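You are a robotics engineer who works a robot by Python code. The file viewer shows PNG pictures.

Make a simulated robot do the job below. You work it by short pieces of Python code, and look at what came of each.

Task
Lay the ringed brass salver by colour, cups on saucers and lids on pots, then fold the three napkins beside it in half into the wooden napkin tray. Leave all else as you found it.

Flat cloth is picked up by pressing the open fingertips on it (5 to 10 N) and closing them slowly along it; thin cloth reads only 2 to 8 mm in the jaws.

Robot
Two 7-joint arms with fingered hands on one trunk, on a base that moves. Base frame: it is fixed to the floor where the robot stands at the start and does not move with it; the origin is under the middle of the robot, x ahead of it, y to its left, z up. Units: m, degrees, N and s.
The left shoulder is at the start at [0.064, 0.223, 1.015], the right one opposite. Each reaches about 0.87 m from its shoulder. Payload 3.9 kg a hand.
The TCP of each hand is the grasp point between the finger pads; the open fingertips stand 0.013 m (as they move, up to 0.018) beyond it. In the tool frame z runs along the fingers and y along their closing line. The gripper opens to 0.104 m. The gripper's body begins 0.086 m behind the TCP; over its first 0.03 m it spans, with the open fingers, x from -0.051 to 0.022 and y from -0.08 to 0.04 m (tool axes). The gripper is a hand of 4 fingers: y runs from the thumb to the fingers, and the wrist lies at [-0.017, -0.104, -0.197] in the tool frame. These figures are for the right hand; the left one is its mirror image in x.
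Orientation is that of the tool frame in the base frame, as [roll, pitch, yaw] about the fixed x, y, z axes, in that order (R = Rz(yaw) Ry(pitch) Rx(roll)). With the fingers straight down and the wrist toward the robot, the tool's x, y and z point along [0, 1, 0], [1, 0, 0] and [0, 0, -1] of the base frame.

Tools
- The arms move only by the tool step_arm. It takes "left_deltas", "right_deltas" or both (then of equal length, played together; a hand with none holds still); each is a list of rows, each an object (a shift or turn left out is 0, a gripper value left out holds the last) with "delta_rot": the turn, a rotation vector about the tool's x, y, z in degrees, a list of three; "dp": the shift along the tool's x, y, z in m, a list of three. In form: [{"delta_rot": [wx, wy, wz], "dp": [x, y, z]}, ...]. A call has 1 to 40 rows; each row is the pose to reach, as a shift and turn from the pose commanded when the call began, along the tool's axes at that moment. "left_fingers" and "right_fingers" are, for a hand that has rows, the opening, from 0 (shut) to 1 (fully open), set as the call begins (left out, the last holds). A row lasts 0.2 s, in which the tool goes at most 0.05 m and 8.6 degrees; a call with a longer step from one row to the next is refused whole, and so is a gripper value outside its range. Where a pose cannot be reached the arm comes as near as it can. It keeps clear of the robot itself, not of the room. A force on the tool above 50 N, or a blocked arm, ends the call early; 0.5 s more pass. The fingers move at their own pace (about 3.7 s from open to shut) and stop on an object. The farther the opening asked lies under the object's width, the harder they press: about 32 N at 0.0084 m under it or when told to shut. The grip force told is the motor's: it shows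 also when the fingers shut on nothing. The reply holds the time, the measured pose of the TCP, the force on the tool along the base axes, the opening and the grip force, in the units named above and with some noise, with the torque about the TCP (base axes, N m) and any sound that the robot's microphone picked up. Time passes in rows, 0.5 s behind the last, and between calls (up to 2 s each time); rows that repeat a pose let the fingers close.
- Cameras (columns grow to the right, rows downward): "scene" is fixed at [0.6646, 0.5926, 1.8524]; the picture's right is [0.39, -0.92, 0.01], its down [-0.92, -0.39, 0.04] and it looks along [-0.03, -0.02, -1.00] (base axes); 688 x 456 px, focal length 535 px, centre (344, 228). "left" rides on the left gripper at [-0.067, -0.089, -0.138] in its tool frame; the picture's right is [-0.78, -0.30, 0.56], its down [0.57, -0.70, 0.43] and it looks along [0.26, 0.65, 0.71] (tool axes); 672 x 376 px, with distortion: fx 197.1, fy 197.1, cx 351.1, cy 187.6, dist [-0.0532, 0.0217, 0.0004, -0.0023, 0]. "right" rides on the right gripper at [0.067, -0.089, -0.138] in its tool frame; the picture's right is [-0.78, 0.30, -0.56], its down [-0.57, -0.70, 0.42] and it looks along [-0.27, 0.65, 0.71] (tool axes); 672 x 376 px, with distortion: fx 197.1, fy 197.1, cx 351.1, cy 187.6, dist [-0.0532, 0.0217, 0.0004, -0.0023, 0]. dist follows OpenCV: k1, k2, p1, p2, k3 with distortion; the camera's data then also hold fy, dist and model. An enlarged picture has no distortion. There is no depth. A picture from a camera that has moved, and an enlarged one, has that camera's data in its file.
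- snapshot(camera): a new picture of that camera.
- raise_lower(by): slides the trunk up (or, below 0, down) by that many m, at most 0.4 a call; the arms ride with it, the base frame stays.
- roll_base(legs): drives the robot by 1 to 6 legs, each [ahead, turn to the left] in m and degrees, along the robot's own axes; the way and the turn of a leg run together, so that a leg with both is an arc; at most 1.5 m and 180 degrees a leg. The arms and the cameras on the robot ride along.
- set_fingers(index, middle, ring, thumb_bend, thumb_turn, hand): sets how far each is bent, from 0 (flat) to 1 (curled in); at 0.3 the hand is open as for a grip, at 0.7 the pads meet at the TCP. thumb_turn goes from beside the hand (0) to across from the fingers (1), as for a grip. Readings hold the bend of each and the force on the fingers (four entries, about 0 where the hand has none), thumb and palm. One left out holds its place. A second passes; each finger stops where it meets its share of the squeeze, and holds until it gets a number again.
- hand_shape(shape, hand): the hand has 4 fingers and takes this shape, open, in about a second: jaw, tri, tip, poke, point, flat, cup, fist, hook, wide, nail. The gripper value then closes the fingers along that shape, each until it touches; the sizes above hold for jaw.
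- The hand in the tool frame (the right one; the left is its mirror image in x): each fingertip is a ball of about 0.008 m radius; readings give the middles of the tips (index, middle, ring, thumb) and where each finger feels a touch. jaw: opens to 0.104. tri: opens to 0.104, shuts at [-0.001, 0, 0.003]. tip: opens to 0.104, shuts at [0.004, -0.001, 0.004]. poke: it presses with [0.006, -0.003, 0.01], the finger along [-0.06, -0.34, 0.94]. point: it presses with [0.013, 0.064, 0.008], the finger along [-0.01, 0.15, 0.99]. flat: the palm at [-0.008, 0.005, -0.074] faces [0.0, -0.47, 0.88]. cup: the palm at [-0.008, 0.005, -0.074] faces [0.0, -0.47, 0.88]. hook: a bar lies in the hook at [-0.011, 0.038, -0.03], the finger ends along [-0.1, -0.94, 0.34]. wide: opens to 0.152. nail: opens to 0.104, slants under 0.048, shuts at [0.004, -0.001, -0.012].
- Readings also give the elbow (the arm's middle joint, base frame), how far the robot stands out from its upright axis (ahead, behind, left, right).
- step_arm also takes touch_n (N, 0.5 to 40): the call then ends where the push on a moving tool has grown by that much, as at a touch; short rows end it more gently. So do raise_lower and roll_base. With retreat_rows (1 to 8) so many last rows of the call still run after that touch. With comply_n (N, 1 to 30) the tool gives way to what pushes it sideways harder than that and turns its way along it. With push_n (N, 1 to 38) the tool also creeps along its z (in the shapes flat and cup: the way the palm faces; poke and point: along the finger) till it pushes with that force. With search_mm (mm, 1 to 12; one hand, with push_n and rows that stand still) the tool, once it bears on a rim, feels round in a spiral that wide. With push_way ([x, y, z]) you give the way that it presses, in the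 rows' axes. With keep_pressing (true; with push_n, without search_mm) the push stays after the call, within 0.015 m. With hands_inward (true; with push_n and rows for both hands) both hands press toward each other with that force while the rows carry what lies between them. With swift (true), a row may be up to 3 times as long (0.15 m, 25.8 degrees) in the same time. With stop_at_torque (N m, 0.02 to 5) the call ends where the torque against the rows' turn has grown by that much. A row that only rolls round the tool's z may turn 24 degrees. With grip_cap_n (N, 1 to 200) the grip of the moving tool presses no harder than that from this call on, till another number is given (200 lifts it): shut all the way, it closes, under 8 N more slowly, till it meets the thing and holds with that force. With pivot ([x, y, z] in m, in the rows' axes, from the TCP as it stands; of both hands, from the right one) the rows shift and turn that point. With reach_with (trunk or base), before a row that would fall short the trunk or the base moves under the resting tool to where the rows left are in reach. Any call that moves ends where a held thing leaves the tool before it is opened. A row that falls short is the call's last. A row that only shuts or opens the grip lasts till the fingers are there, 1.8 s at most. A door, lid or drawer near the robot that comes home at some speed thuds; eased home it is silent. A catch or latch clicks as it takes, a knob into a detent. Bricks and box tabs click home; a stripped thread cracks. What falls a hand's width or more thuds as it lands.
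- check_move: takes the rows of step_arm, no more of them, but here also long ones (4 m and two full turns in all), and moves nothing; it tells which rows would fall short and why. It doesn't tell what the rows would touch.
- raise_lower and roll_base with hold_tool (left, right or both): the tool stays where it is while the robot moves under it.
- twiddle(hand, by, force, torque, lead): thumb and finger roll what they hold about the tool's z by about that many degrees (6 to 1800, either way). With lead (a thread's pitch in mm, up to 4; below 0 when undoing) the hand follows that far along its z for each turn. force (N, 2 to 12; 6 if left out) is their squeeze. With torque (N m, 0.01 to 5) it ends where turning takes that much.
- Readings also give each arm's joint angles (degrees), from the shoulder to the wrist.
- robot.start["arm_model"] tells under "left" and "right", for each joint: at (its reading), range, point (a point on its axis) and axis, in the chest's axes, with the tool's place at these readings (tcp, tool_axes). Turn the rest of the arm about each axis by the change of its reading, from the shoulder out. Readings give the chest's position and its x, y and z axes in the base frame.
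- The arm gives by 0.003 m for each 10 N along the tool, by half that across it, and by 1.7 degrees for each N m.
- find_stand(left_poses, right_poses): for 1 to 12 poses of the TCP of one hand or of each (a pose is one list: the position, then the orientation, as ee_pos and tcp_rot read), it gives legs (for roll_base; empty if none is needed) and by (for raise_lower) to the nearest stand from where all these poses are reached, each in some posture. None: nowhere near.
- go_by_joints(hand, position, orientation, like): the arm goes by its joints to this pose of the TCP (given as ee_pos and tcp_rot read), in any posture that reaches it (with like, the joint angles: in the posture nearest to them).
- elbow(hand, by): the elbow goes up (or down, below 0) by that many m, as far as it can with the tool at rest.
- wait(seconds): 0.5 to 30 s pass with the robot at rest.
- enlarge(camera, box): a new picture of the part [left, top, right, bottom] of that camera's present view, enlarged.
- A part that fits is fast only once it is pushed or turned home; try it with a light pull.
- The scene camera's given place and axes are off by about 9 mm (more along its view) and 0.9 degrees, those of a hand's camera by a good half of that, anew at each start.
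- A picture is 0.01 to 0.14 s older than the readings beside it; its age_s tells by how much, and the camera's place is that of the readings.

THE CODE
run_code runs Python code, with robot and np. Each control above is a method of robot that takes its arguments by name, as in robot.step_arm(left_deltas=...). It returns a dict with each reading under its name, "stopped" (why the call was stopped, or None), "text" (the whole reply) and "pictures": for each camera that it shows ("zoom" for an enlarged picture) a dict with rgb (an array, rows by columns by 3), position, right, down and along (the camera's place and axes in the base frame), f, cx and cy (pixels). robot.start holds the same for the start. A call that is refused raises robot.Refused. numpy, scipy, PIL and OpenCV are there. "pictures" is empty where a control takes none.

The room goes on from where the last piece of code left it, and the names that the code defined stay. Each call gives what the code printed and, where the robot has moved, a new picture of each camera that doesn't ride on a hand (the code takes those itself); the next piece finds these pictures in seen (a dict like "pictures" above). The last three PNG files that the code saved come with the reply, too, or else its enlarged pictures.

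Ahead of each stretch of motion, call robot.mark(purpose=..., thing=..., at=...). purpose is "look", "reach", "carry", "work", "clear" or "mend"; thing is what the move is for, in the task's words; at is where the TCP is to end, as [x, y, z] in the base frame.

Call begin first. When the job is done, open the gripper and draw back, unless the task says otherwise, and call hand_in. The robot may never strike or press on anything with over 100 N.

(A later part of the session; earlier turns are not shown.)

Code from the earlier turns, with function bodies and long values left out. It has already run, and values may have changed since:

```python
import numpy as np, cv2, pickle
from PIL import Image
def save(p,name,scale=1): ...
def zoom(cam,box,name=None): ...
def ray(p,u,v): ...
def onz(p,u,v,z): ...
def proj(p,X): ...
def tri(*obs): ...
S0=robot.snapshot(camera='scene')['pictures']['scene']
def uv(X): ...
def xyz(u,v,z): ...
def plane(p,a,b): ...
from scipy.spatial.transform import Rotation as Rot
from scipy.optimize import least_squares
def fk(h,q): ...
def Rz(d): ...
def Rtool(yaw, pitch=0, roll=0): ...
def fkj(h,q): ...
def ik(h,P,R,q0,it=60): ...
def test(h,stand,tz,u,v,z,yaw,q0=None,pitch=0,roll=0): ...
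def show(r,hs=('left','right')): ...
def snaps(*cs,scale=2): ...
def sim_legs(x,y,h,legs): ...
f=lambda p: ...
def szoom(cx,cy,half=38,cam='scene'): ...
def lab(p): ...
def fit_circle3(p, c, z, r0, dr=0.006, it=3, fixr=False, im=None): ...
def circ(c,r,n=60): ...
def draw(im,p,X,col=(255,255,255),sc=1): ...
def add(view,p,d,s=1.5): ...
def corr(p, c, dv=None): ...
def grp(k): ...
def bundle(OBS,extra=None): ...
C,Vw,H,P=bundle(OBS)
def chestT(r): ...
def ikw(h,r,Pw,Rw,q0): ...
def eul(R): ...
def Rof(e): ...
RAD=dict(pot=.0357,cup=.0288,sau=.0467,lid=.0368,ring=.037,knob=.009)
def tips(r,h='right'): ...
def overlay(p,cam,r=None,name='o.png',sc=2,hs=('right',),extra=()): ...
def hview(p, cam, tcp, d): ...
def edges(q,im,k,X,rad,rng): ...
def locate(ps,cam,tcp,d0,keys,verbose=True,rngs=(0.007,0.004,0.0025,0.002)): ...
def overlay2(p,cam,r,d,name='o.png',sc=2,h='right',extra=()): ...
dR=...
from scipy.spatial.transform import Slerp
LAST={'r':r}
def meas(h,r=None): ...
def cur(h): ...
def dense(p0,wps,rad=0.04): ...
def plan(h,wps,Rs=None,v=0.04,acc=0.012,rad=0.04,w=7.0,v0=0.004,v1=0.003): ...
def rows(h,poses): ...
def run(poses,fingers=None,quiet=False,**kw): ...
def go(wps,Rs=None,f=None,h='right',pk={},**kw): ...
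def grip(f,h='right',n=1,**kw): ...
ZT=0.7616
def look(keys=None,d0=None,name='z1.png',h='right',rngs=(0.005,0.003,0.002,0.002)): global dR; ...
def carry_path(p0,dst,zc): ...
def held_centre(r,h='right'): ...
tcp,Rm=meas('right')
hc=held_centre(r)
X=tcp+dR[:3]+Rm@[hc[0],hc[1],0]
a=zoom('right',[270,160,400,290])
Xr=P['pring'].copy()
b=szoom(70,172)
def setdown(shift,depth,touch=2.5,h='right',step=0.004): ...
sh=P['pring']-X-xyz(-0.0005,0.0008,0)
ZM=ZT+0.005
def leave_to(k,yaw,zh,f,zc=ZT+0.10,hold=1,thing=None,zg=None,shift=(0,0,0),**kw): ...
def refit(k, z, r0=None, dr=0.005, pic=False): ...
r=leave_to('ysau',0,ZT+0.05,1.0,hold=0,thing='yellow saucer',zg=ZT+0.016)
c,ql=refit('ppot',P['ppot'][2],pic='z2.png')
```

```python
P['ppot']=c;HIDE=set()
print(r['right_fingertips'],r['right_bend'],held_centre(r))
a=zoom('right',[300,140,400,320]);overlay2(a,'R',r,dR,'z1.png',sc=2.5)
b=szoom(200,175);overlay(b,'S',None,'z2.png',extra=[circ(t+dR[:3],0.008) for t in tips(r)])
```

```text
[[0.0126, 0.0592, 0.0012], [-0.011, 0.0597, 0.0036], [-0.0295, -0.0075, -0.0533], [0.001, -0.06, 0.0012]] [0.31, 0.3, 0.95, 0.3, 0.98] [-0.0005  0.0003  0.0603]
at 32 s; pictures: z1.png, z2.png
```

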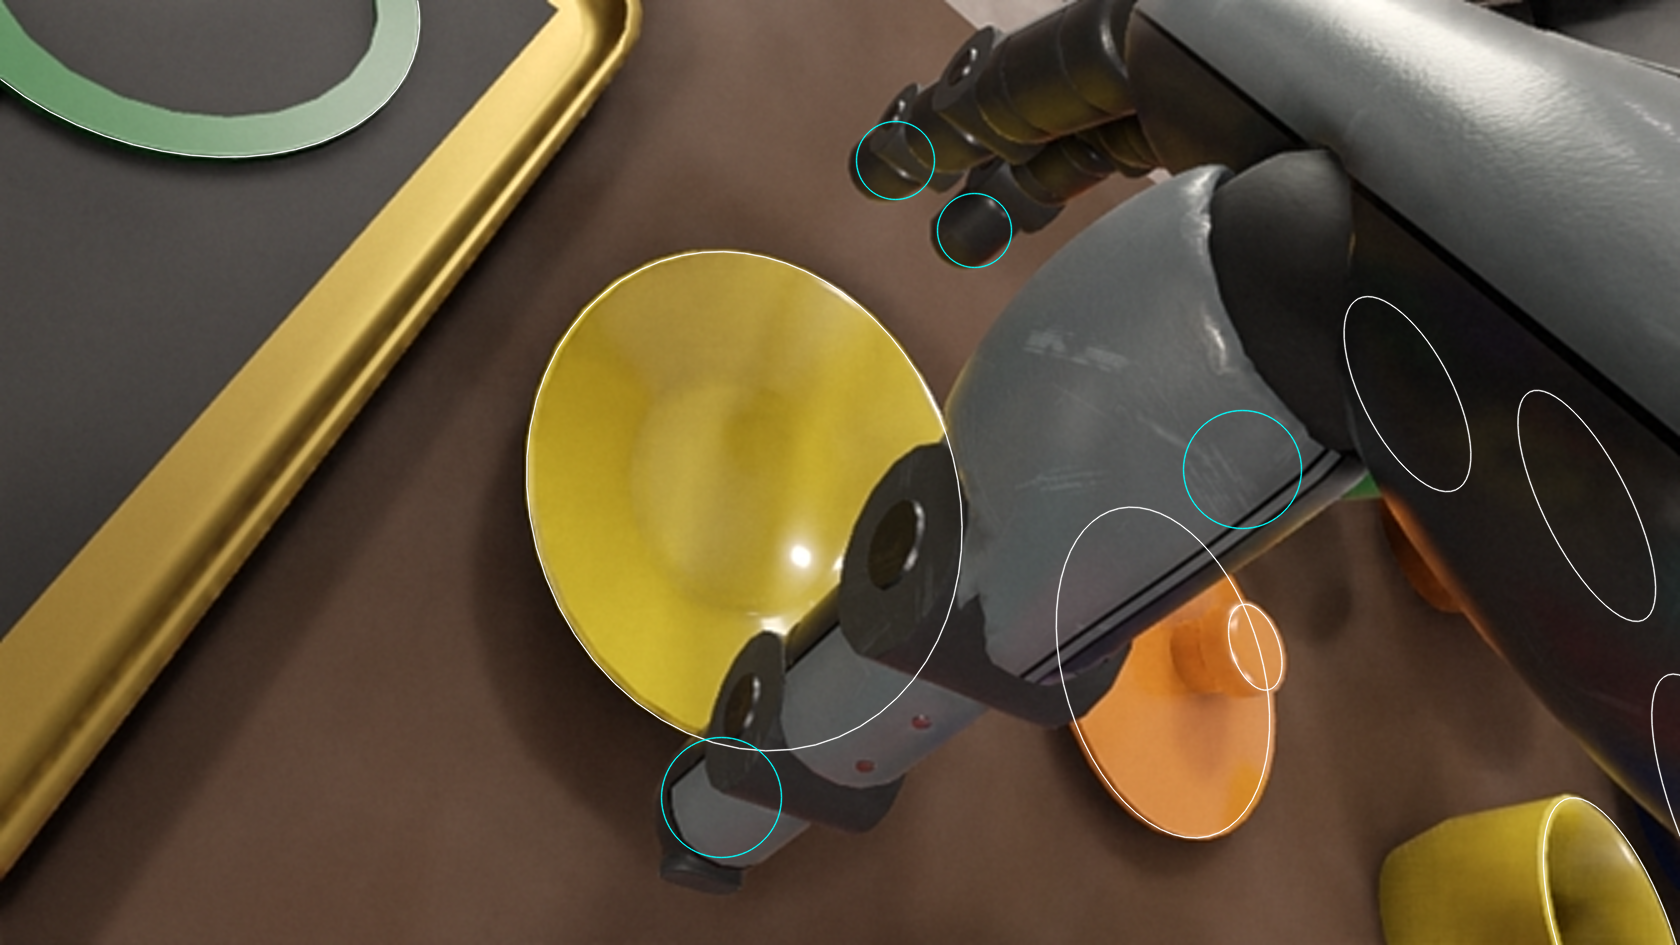

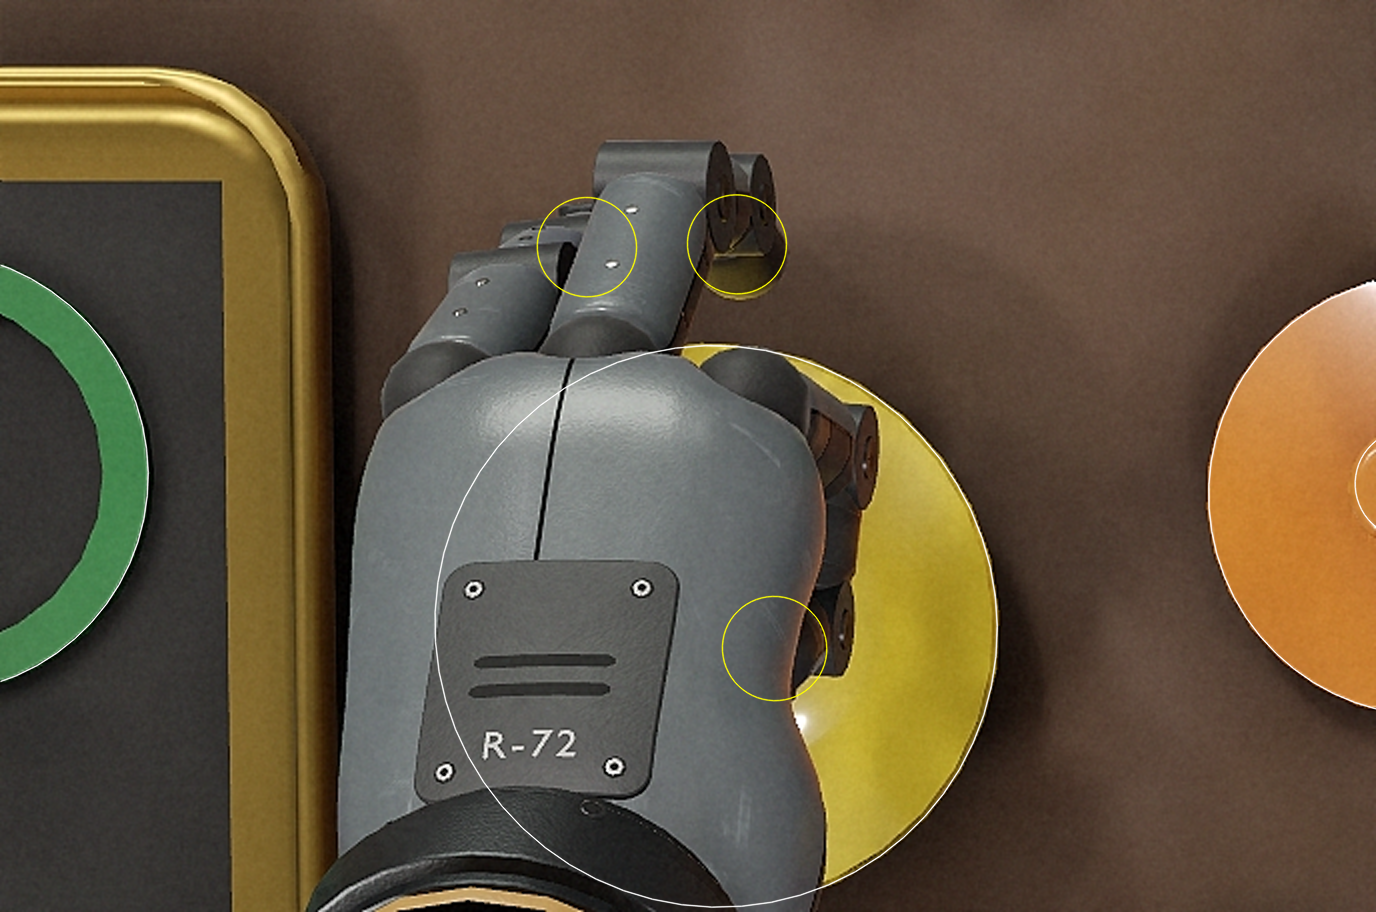

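```python
def descend(k,ztrue,ytool=0.0,touch=None,xtool=0.0):
    p0,R0_=cur('right');g=P[k].copy();g[2]=ztrue;g=g-dR[:3]-R0_@[xtool,ytool,0]
    mid=np.r_[g[:2],p0[2]-0.35*(p0[2]-g[2])]
    kw={} if touch is None else dict(touch_n=touch)
    return run({'right':plan('right',[mid,g],rad=0.008,v=0.015 if touch is None else 0.005,acc=0.006)},**kw)
r=descend('ysau',ZT+0.015,touch=3)
if not r['stopped']:
    zpick=meas('right')[0][2]+dR[2]
    r=grip(0,grip_cap_n=10);print(r['right_fingertips'],held_centre(r))
a=zoom('right',[270,150,420,320]);overlay2(a,'R',r,dR,'z1.png')
```

```text
stopped None t 33.6 base [-0.0551, 0.6591, 46.2] chest [-0.0575, 0.6623, 1.134]
right uvz [-0.5566  0.8902  0.7779] rot [179.7, -0.1, 113.3] F [-0.3, -0.4, 2.2] w 0.1005 grip 0.1 ff [0.0, 1.8, 0.1, 0.0, 0.0, 0.0] 
   q [14.8, 47.7, -26.0, 102.8, 18.2, -71.4, 58.4] elbow [-0.31  0.52  0.95]
  >> ["right joints allow a turn about the tool's z of: [140.0, -150.0]"]
stopped None t 35.7 base [-0.0551, 0.6591, 46.2] chest [-0.0575, 0.6623, 1.134]
right uvz [-0.5566  0.8902  0.7778] rot [179.6, -0.1, 113.3] F [1.0, 0.4, 2.2] w 0.0851 grip 9.6 ff [5.3, 5.6, 0.0, 0.1, 9.4, 0.0] 
   q [14.8, 47.7, -26.0, 102.8, 18.1, -71.3, 58.5] elbow [-0.31  0.52  0.95]
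  >> ["right joints allow a turn about the tool's z of: [140.0, -150.0]"]
[[0.0111, 0.0527, 0.0032], [-0.0105, 0.0471, 0.0027], [-0.0305, -0.0076, -0.0588], [-0.0017, -0.0509, 0.0027]] [ 0.0133 -0.0002  0.0529]
at 36 s; pictures: scene, z1.png
```

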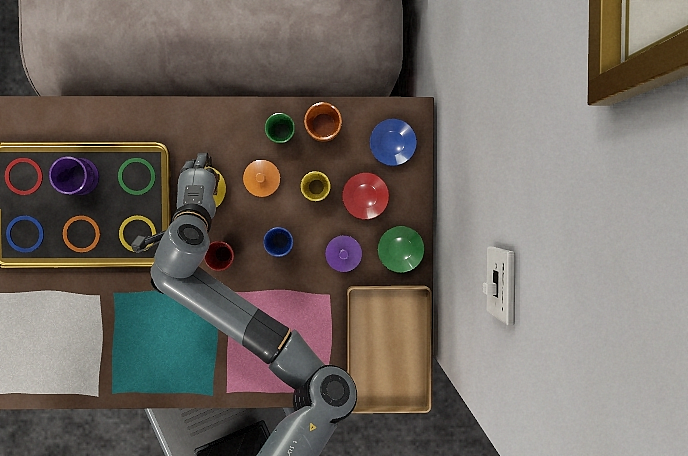

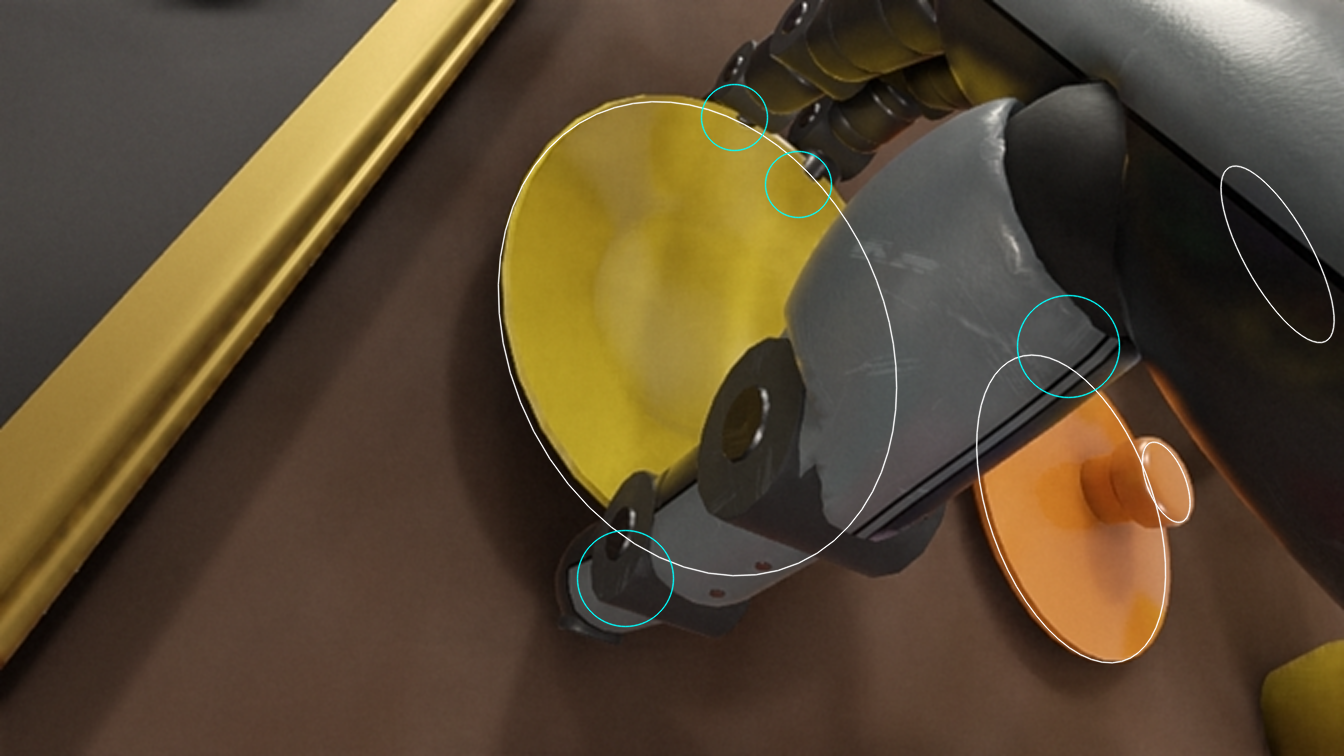

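```python
HELD={}
def carry_to(k,dst_xy,yaw,zbase,clear,hover=0.018,thing=None,ctool=(0,0),via=()):
    # zbase: height of the surface the piece will stand on; clear: how high its foot travels above the table
    p0,R0_=cur('right');hz=HELD['hz'];R1_=Rtool(yaw)
    g=np.r_[dst_xy[:2],zbase+hz+hover]-np.r_[dR[:2],0]-R1_@[ctool[0],ctool[1],0]
    robot.mark(purpose='carry',thing=thing or k,at=(g-[0,0,hover]).tolist());HIDE.add(k)
    zc=ZT+hz+clear
    wps=[np.r_[p0[:2],zc]]+[np.r_[v_[:2],zc] for v_ in via]+[np.r_[g[:2],zc],g]
    Rs=[R0_]+[Slerp([0,1],Rot.from_matrix([R0_,R1_]))((i+1)/(len(via)+1)).as_matrix() for i in range(len(via))]+[R1_,R1_]
    return run({'right':plan('right',wps,Rs,v=0.04,acc=0.009)})
def held_fit(k,hgt,ctool=(0,0),name='z2.png',half=None):
    # rim of the held piece in the hand camera, as a place in the map
    r=LAST['r'];tcp,Rm=meas('right');X=tcp+dR[:3]+Rm@[ctool[0],ctool[1],0];X[2]=tcp[2]-HELD['hz']+hgt+dR[2]-HELD['dz']
    a=zoom('right',[265,150,415,320]);q=hview(a,'R',tcp,dR);im=lab(a);X0=X.copy()
    for rng in (0.005,0.003,0.002):
        E,e,n,sc=edges(q,im,k,X,RAD[k[1:]],rng)
        f=lambda d:((proj(q,E+d)-e)*n).sum(1)*sc
        s=least_squares(lambda d:np.r_[f(d)/0.0005,(X+d-X0)/[0.005,0.005,0.001]],np.zeros(3),loss='cauchy',x_scale=0.001);X=X+s.x
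    print('held',uv(X),'moved from guess',uv(X-X0),len(E),round(float(np.mean(abs(f(s.x))<0.0007)),2))
    overlay2(a,'R',r,dR,name,extra=[circ(X,RAD[k[1:]])],sc=1.5)
    return X
HELD.update(hz=meas('right')[0][2]-ZT,dz=0.0)
dR[:2]=xyz(0.005,-0.0055,0)[:2]
r=carry_to('ysau',P['yring'],25,ZM,0.05,thing='yellow saucer',ctool=(0,0.001))
look();X=held_fit('ysau',0.019+0.0014)
print(uv(P['yring']))
```

```text
stopped None t 38.1 base [-0.0551, 0.6591, 46.2] chest [-0.0574, 0.6624, 1.1334]
right uvz [-0.691   0.7983  0.7998] rot [180.0, 0.0, 138.4] F [0.0, 0.1, -0.9] w 0.0858 grip 10.7 ff [6.3, 2.9, 0.0, 0.0, 9.2, 0.0] 
   q [19.8, 44.5, -37.0, 115.0, 20.3, -73.3, 49.5] elbow [-0.33  0.54  0.94]
  >> ["right joints allow a turn about the tool's z of: [90.0, -220.0]"]
offset uvz [ 0.004  -0.0062 -0.0002] rot [-0.99  0.15 -0.24] [('olid', 11, 0.91), ('oring', 59, 0.97), ('pring', 31, 0.65), ('yring', 18, 0.78), ('olid', 36, 0.89), ('yring', 18, 0.89)]
held [-0.6859  0.786   0.8078] moved from guess [ 0.0011 -0.0061  0.004 ] 34 0.74
[-0.6874  0.7935  0.7707]
at 38 s; pictures: scene, z1.png, z2.png
```

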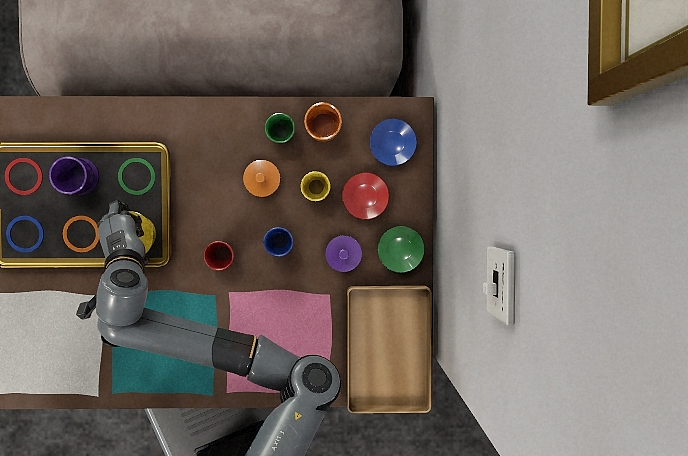

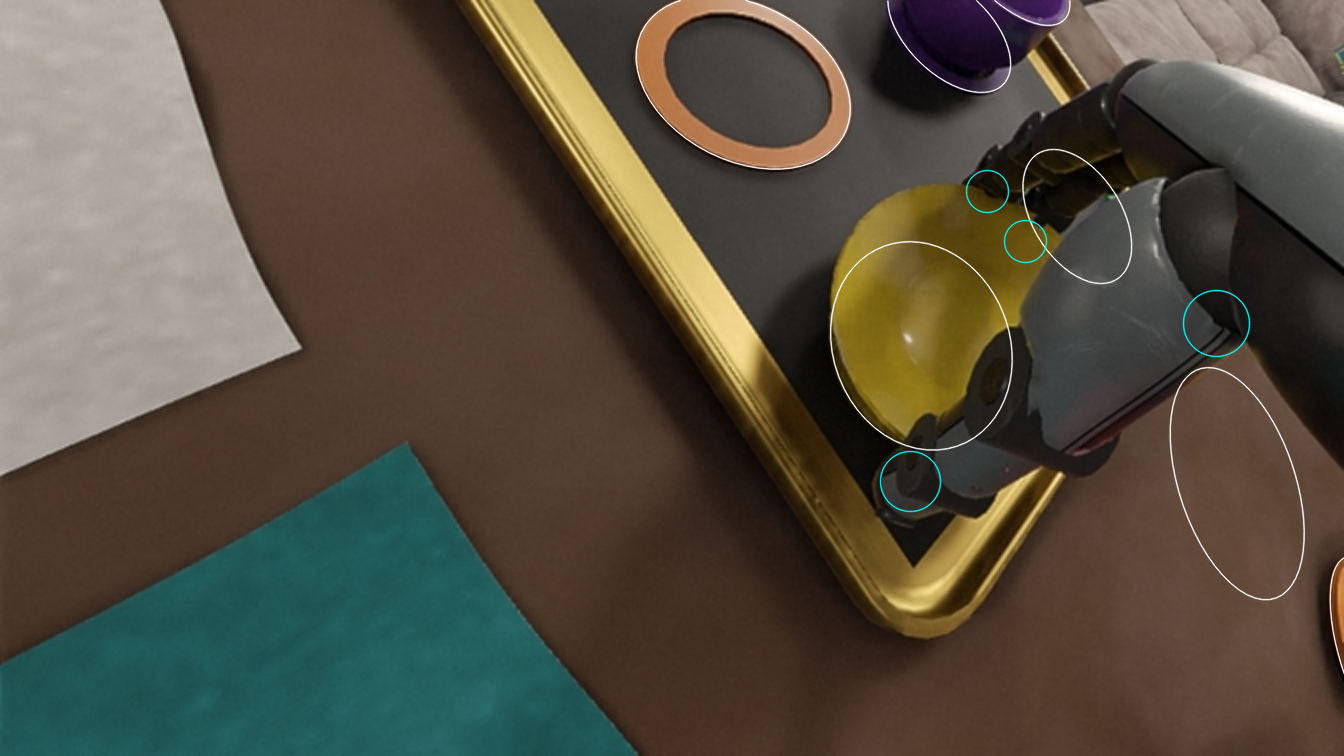

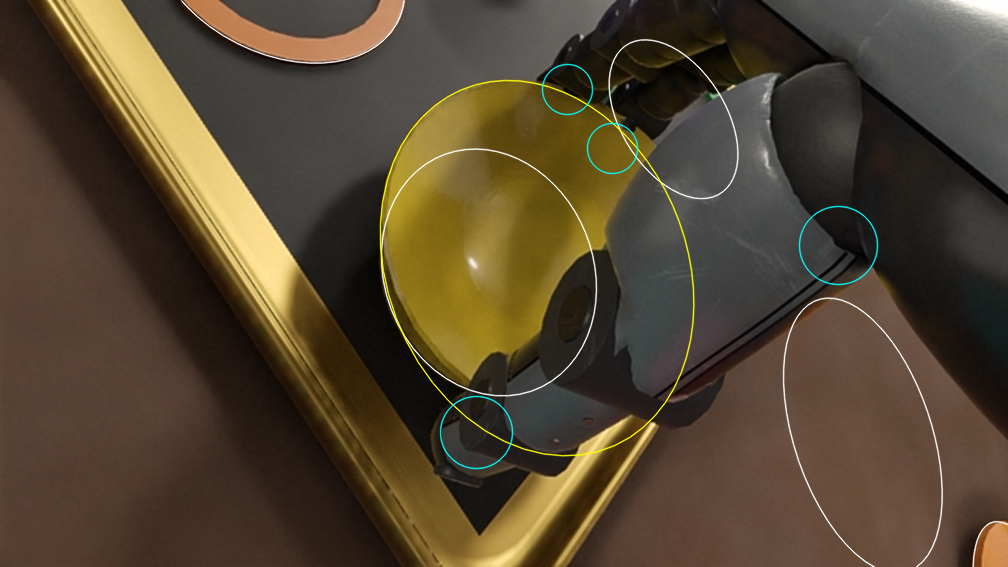

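```python
print(r['right_fingertips'])
tcp,Rm=meas('right');X0=tcp+dR[:3]+Rm@[0,0.001,0];X0[2]=tcp[2]-HELD['hz']+0.0204+dR[2]
a=zoom('right',[275,165,375,290]);overlay2(a,'R',r,dR,'z1.png',extra=[circ(X0,RAD['sau'])],sc=2.5)
b=szoom(135,232);overlay(b,'S',None,'z2.png',extra=[circ(X0,RAD['sau'])]);print(uv(X0))
```

```text
[[0.0111, 0.0527, 0.0032], [-0.011, 0.0439, 0.0034], [-0.0298, -0.0057, -0.064], [0.0001, -0.0508, 0.0032]]
[-0.6875  0.793   0.8038]
at 38 s; pictures: z1.png, z2.png
```

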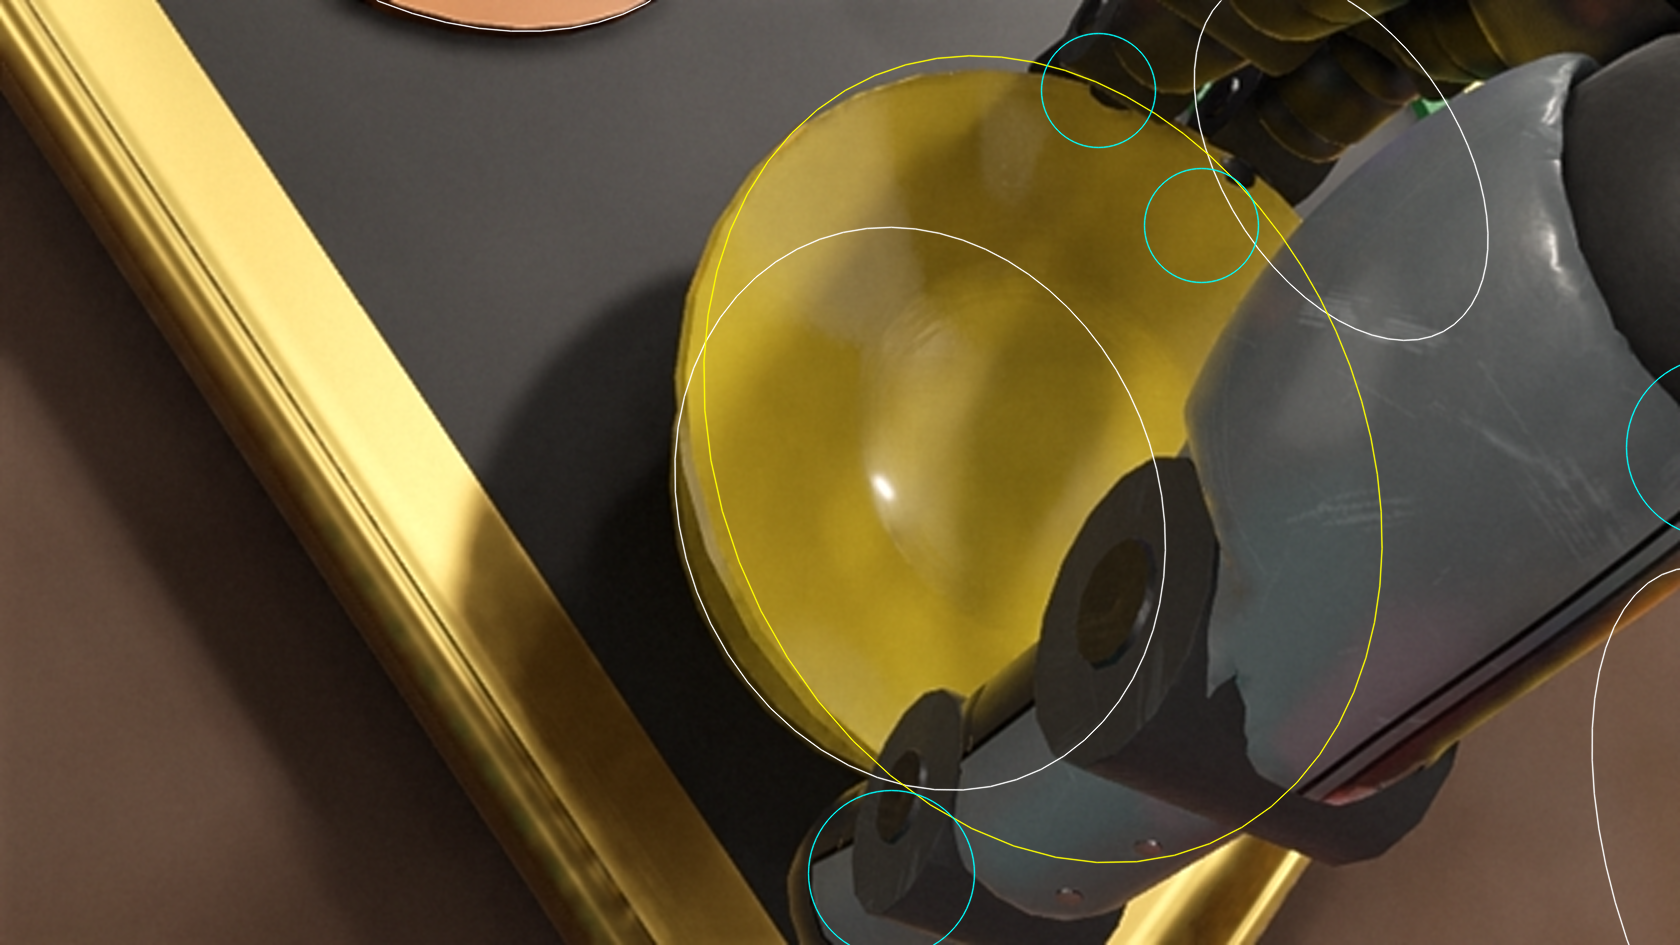

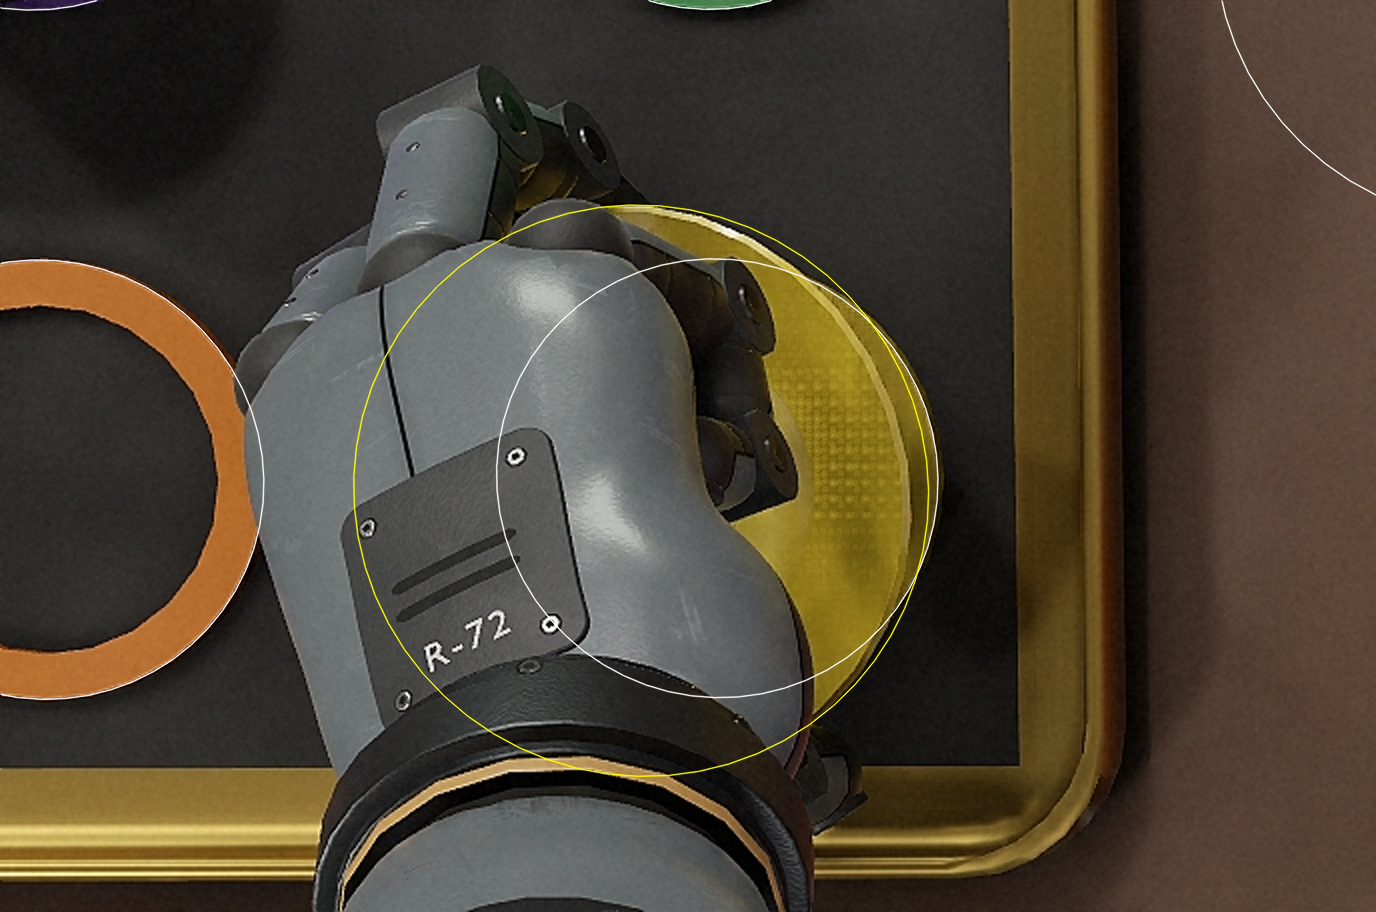

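```python
r=setdown(xyz(0.001,0.0005,0),0.021,touch=3);print(r['right_fingertips'])
a=zoom('right',[275,165,375,290]);overlay2(a,'R',r,dR,'z1.png',extra=[circ(np.r_[P['yring'][:2],ZM+0.019],RAD['sau'])],sc=1.5)
b=szoom(135,232);overlay(b,'S',None,'z2.png',extra=[circ(np.r_[P['yring'][:2],ZM+0.019],RAD['sau'])],sc=1.5)
```

```text
stopped stopped in row 6 (right hand): the force on the tool changed by as much as was asked; the commanded pose now lies on the row's line, as far along as the tool got t 39.9 base [-0.0551, 0.6591, 46.2] chest [-0.0576, 0.6621, 1.1333]
right uvz [-0.6899  0.7986  0.7856] rot [179.9, -0.1, 138.4] F [-0.1, -0.3, 0.7] w 0.0858 grip 9.9 ff [7.1, 3.0, 0.0, 0.0, 9.1, 0.0] 
   q [18.8, 44.0, -37.6, 113.5, 19.0, -71.3, 49.4] elbow [-0.33  0.53  0.93]
  >> ["right joints allow a turn about the tool's z of: [70.0, -220.0]", "stopped in row 6 (right hand): the force on the tool changed by as much as was asked; the commanded pose now lies on the row's line, as far along as the tool got"]
[[0.0111, 0.0527, 0.0032], [-0.011, 0.0439, 0.0034], [-0.0304, -0.0042, -0.0649], [0.0015, -0.0522, 0.0037]]
at 40 s; pictures: scene, z1.png, z2.png
```

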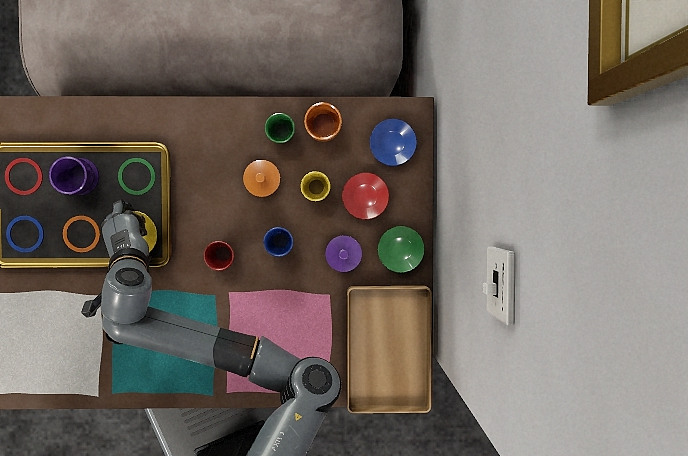

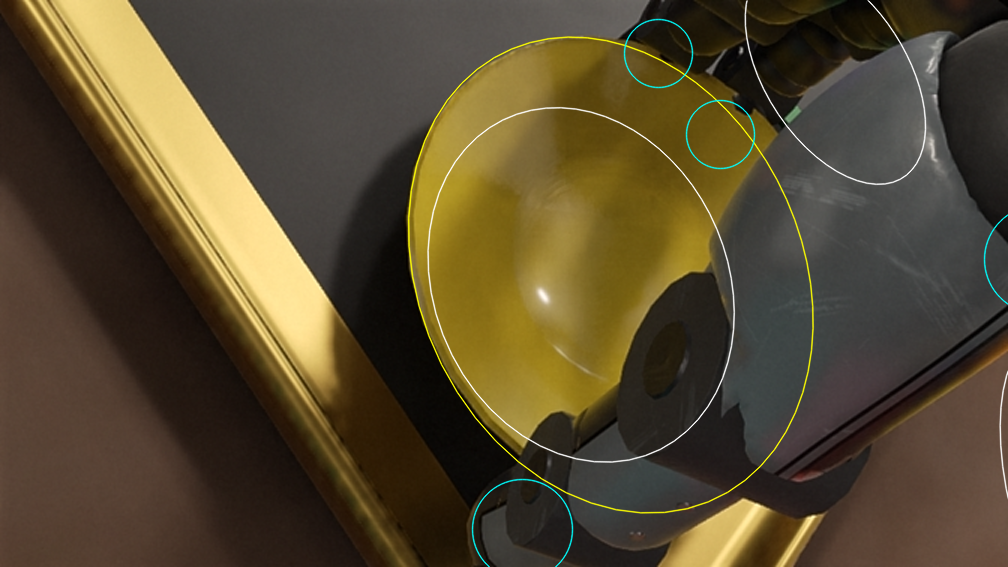

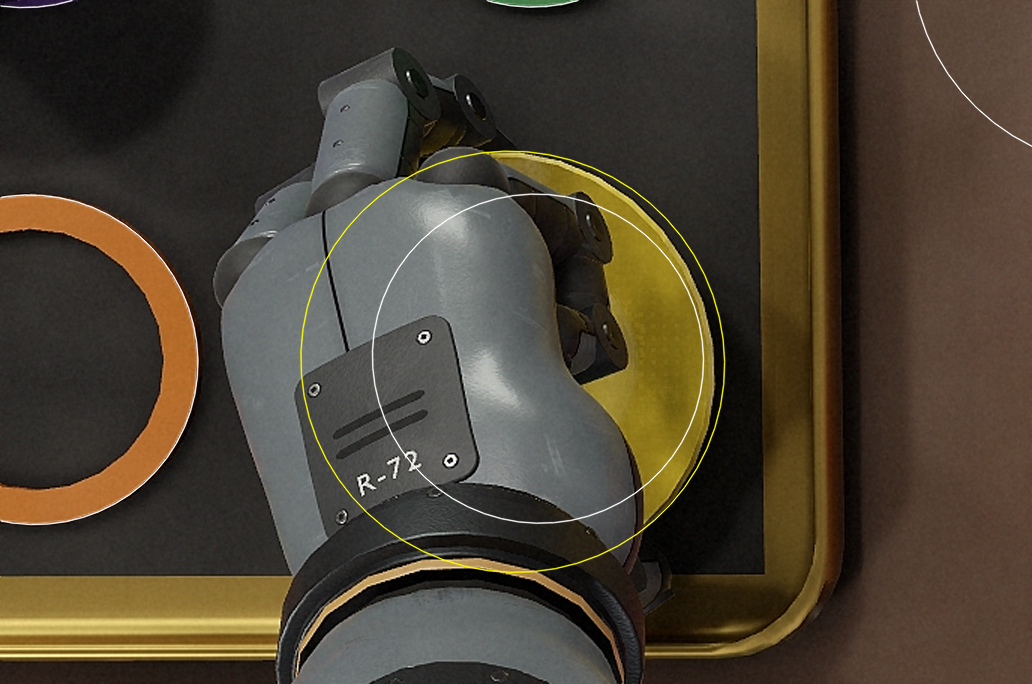

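```python
def release(k,thing,f):
    robot.mark(purpose='clear',thing=thing,at=(cur('right')[0]+[0,0,0.06]).tolist())
    return grip(f,quiet=True)
r=release('ysau','yellow saucer',0.97);print(r['right_fingertips'],r['right_force'],r['right_finger forces'])
P['ysau']=np.r_[P['yring'][:2],ZM+0.019]
dR[:2]=xyz(0.004,-0.008,0)[:2]
r=leave_to('bsau',-3,ZT+0.05,1.0,hold=0,thing='blue saucer',zg=ZT+0.018)
c,ql=refit('ysau',P['ysau'][2],pic='z2.png');print(uv(P['yring']))
HIDE={'yring','pring'};look();print(r['right_fingertips'])
```

```text
>> ["right joints allow a turn about the tool's z of: [70.0, -220.0]"]
[[0.0128, 0.0579, 0.0032], [-0.0109, 0.0595, 0.0037], [-0.0307, -0.0065, -0.0539], [0.0005, -0.0591, 0.0015]] [0.4, 0.2, -0.6] [0.0, 0.0, 0.0, 0.1, 0.8, 0.0]
stopped None t 46.0 base [-0.0551, 0.6591, 46.2] chest [-0.0574, 0.6621, 1.1339]
right uvz [-0.1747  0.9822  0.8123] rot [179.7, 0.1, 110.0] F [0.1, 0.2, 0.1] w 0.0989 grip 0.1 ff [0.1, 0.1, 0.0, 0.0, 0.0, 0.1] 
   q [14.9, 63.7, 0.5, 59.1, 58.5, -52.8, 3.4] elbow [-0.25  0.54  1.02]
  >> ["right joints allow a turn about the tool's z of: [80.0, -20.0]"]
ysau scene [-0.6866  0.7919  0.7856] 0.0469 0.97
[-0.6874  0.7935  0.7707]
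offset uvz [ 0.0032 -0.0086 -0.0008] rot [-0.21  0.12 -0.23] [('bsau', 46, 0.96), ('rsau', 42, 1.0), ('bsau', 46, 0.93), ('rsau', 26, 1.0)]
[[0.012, 0.0573, 0.0034], [-0.0109, 0.0595, 0.0037], [-0.0307, -0.0065, -0.0539], [-0.0005, -0.0601, 0.0014]]
at 46 s; pictures: scene, z2.png, z1.png
```

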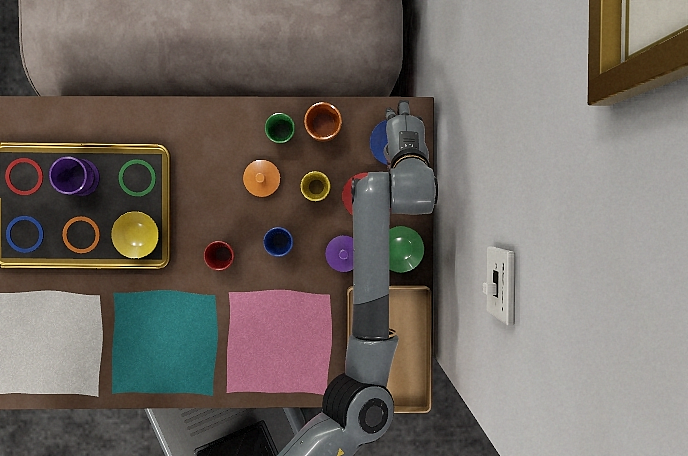

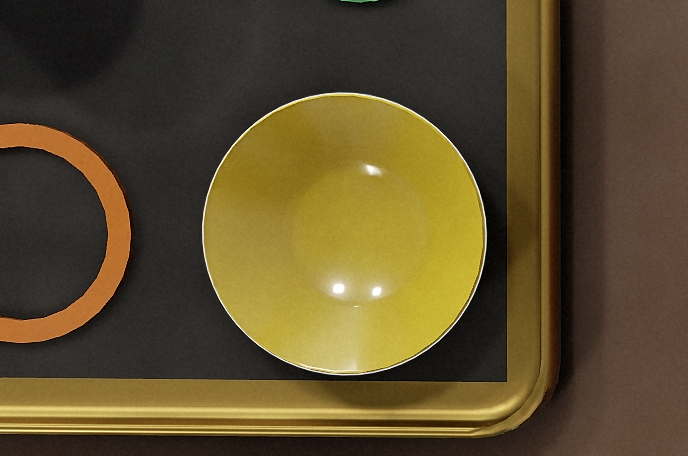

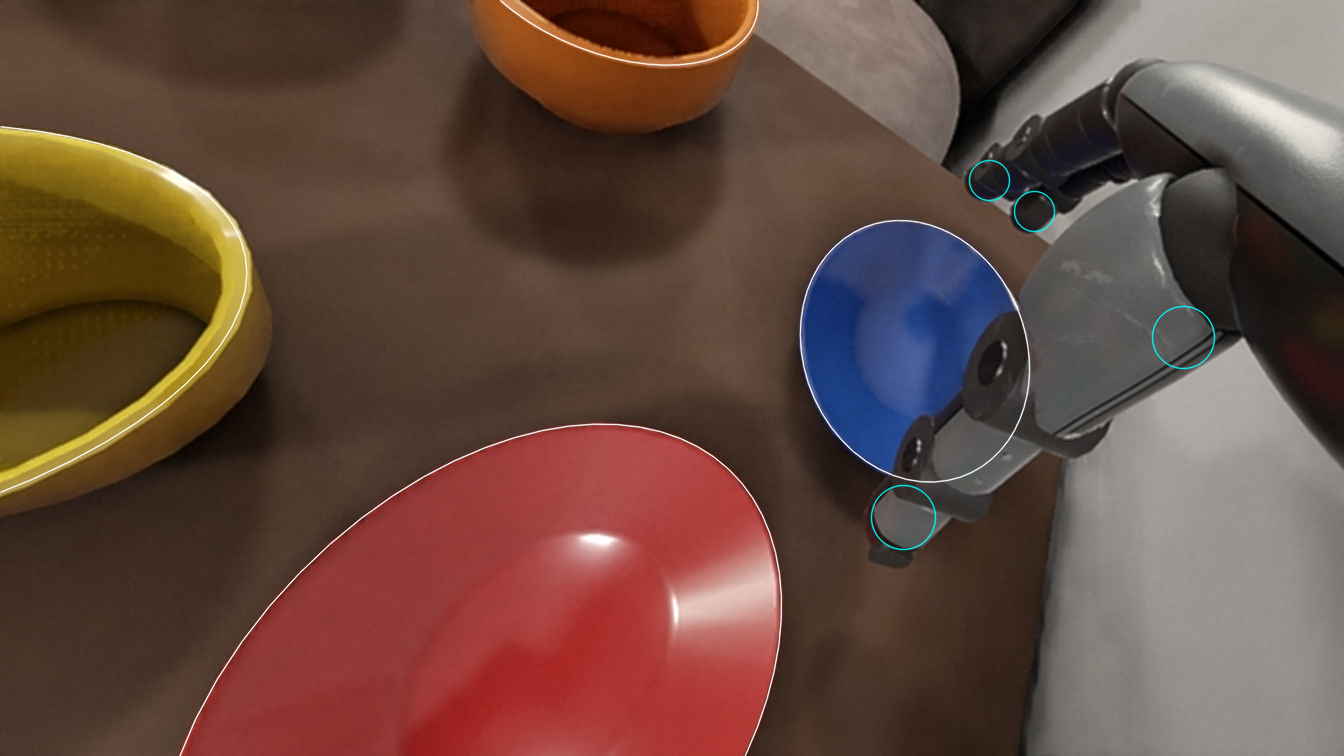

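```python
RING0={k:P[k].copy() for k in P if k.endswith('ring')}
def rerings(keys):
    A=[];B=[]
    for k in keys:
        c,ql=refit(k,P[k][2])
        if ql>0.7: A.append(RING0[k]);B.append(c)
    A=np.array(A);B=np.array(B);m=A.mean(0)
    s=least_squares(lambda q:np.r_[((A-m)@Rz(q[2]).T+m+[q[0],q[1],0]-B)[:,:2].ravel(),q[2]*1e-4],[0,0,0]).x
    for k in RING0: P[k]=Rz(s[2])@(RING0[k]-m)+m+[s[0],s[1],0]
    print('salver shift',uv([s[0],s[1],0]),'turn',s[2])
P['ysau']=c
rerings(['gring','oring','bring','rring']);P['ppot'],_=refit('ppot',P['ppot'][2])
print('yring',uv(P['yring']),'pring',uv(P['pring']))
r=descend('bsau',ZT+0.018,touch=3,ytool=-0.0005)
if not r['stopped']:
    r=grip(0,grip_cap_n=10);print(r['right_fingertips'],held_centre(r))
    a=zoom('right',[270,150,420,320]);overlay2(a,'R',r,dR,'z3.png',sc=1.5)
    if r['right_width']>0.075:
        HELD.update(hz=meas('right')[0][2]-ZT,dz=0.0)
        dR[:2]=xyz(0.005,-0.005,0)[:2]
        r=carry_to('bsau',P['bring'],38,ZM,0.09,thing='blue saucer',ctool=(0,0.0))
        look();X=held_fit('bsau',0.019+0.001);print(uv(P['bring']),r['right_fingertips'])
```

```text
gring scene [-0.6861  0.9062  0.7707] 0.0369 1.0
oring scene [-0.8007  0.7919  0.7707] 0.0369 1.0
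bring scene [-0.9138  0.7935  0.7707] 0.037 1.0
rring scene [-0.9122  0.9094  0.7707] 0.037 1.0
salver shift [ 0.0004 -0.0015  0.    ] turn -0.7033644419566095
ppot scene [-0.8005  0.9086  0.8188] 0.0359 1.0
yring [-0.6878  0.7903  0.7707] pring [-0.7992  0.9077  0.7707]
stopped None t 47.7 base [-0.0551, 0.6591, 46.2] chest [-0.0573, 0.6622, 1.1339]
right uvz [-0.1735  0.983   0.7795] rot [179.8, 0.1, 110.0] F [-0.1, 0.0, 0.0] w 0.0989 grip 0.1 ff [0.0, 0.0, 0.0, 0.0, 0.0, 0.1] 
   q [16.8, 61.0, -1.3, 54.1, 58.1, -49.4, 0.8] elbow [-0.26  0.54  1.01]
  >> ["right joints allow a turn about the tool's z of: [80.0, -20.0]"]
stopped None t 49.4 base [-0.0551, 0.6591, 46.2] chest [-0.0574, 0.6622, 1.1339]
right uvz [-0.1737  0.9827  0.7797] rot [179.8, 0.1, 110.0] F [-0.3, 0.0, 0.2] w 0.0883 grip 10.0 ff [3.3, 4.8, 0.0, 0.0, 8.8, 0.0] 
   q [16.8, 61.0, -1.3, 54.2, 58.1, -49.4, 0.9] elbow [-0.26  0.54  1.01]
  >> ["right joints allow a turn about the tool's z of: [80.0, -20.0]"]
[[0.0126, 0.0535, 0.0041], [-0.0112, 0.0474, 0.0029], [-0.0297, -0.0064, -0.0592], [-0.0007, -0.0519, 0.004]] [ 0.0137 -0.0002  0.0537]
stopped None t 55.5 base [-0.0551, 0.6591, 46.2] chest [-0.0575, 0.6625, 1.1332]
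right uvz [-0.9191  0.7989  0.8013] rot [179.9, -0.3, 150.6] F [-0.2, 0.0, -0.6] w 0.0835 grip 10.3 ff [4.6, 3.8, 0.0, 0.0, 8.2, 0.0] 
   q [48.4, 18.2, -52.8, 80.2, 22.9, -67.6, 47.4] elbow [-0.52  0.6   0.96]
  >> ["right joints allow a turn about the tool's z of: [80.0, -80.0]"]
offset uvz [ 0.0052 -0.0046 -0.0009] rot [-0.02  0.03 -0.34] [('bring', 21, 0.95), ('gring', 13, 0.69), ('oring', 46, 0.5), ('bring', 20, 1.0), ('gring', 30, 0.83), ('oring', 46, 0.63), ('ppot', 11, 1.0)]
held [-0.9059  0.7819  0.82  ] moved from guess [ 0.0079 -0.0124  0.0177] 27 0.85
[-0.9138  0.7934  0.7707] [[0.0126, 0.0535, 0.0041], [-0.011, 0.0435, 0.004], [-0.0303, -0.0043, -0.0642], [0.0005, -0.05, 0.0027]]
at 56 s; pictures: scene, z3.png, z1.png, z2.png
```

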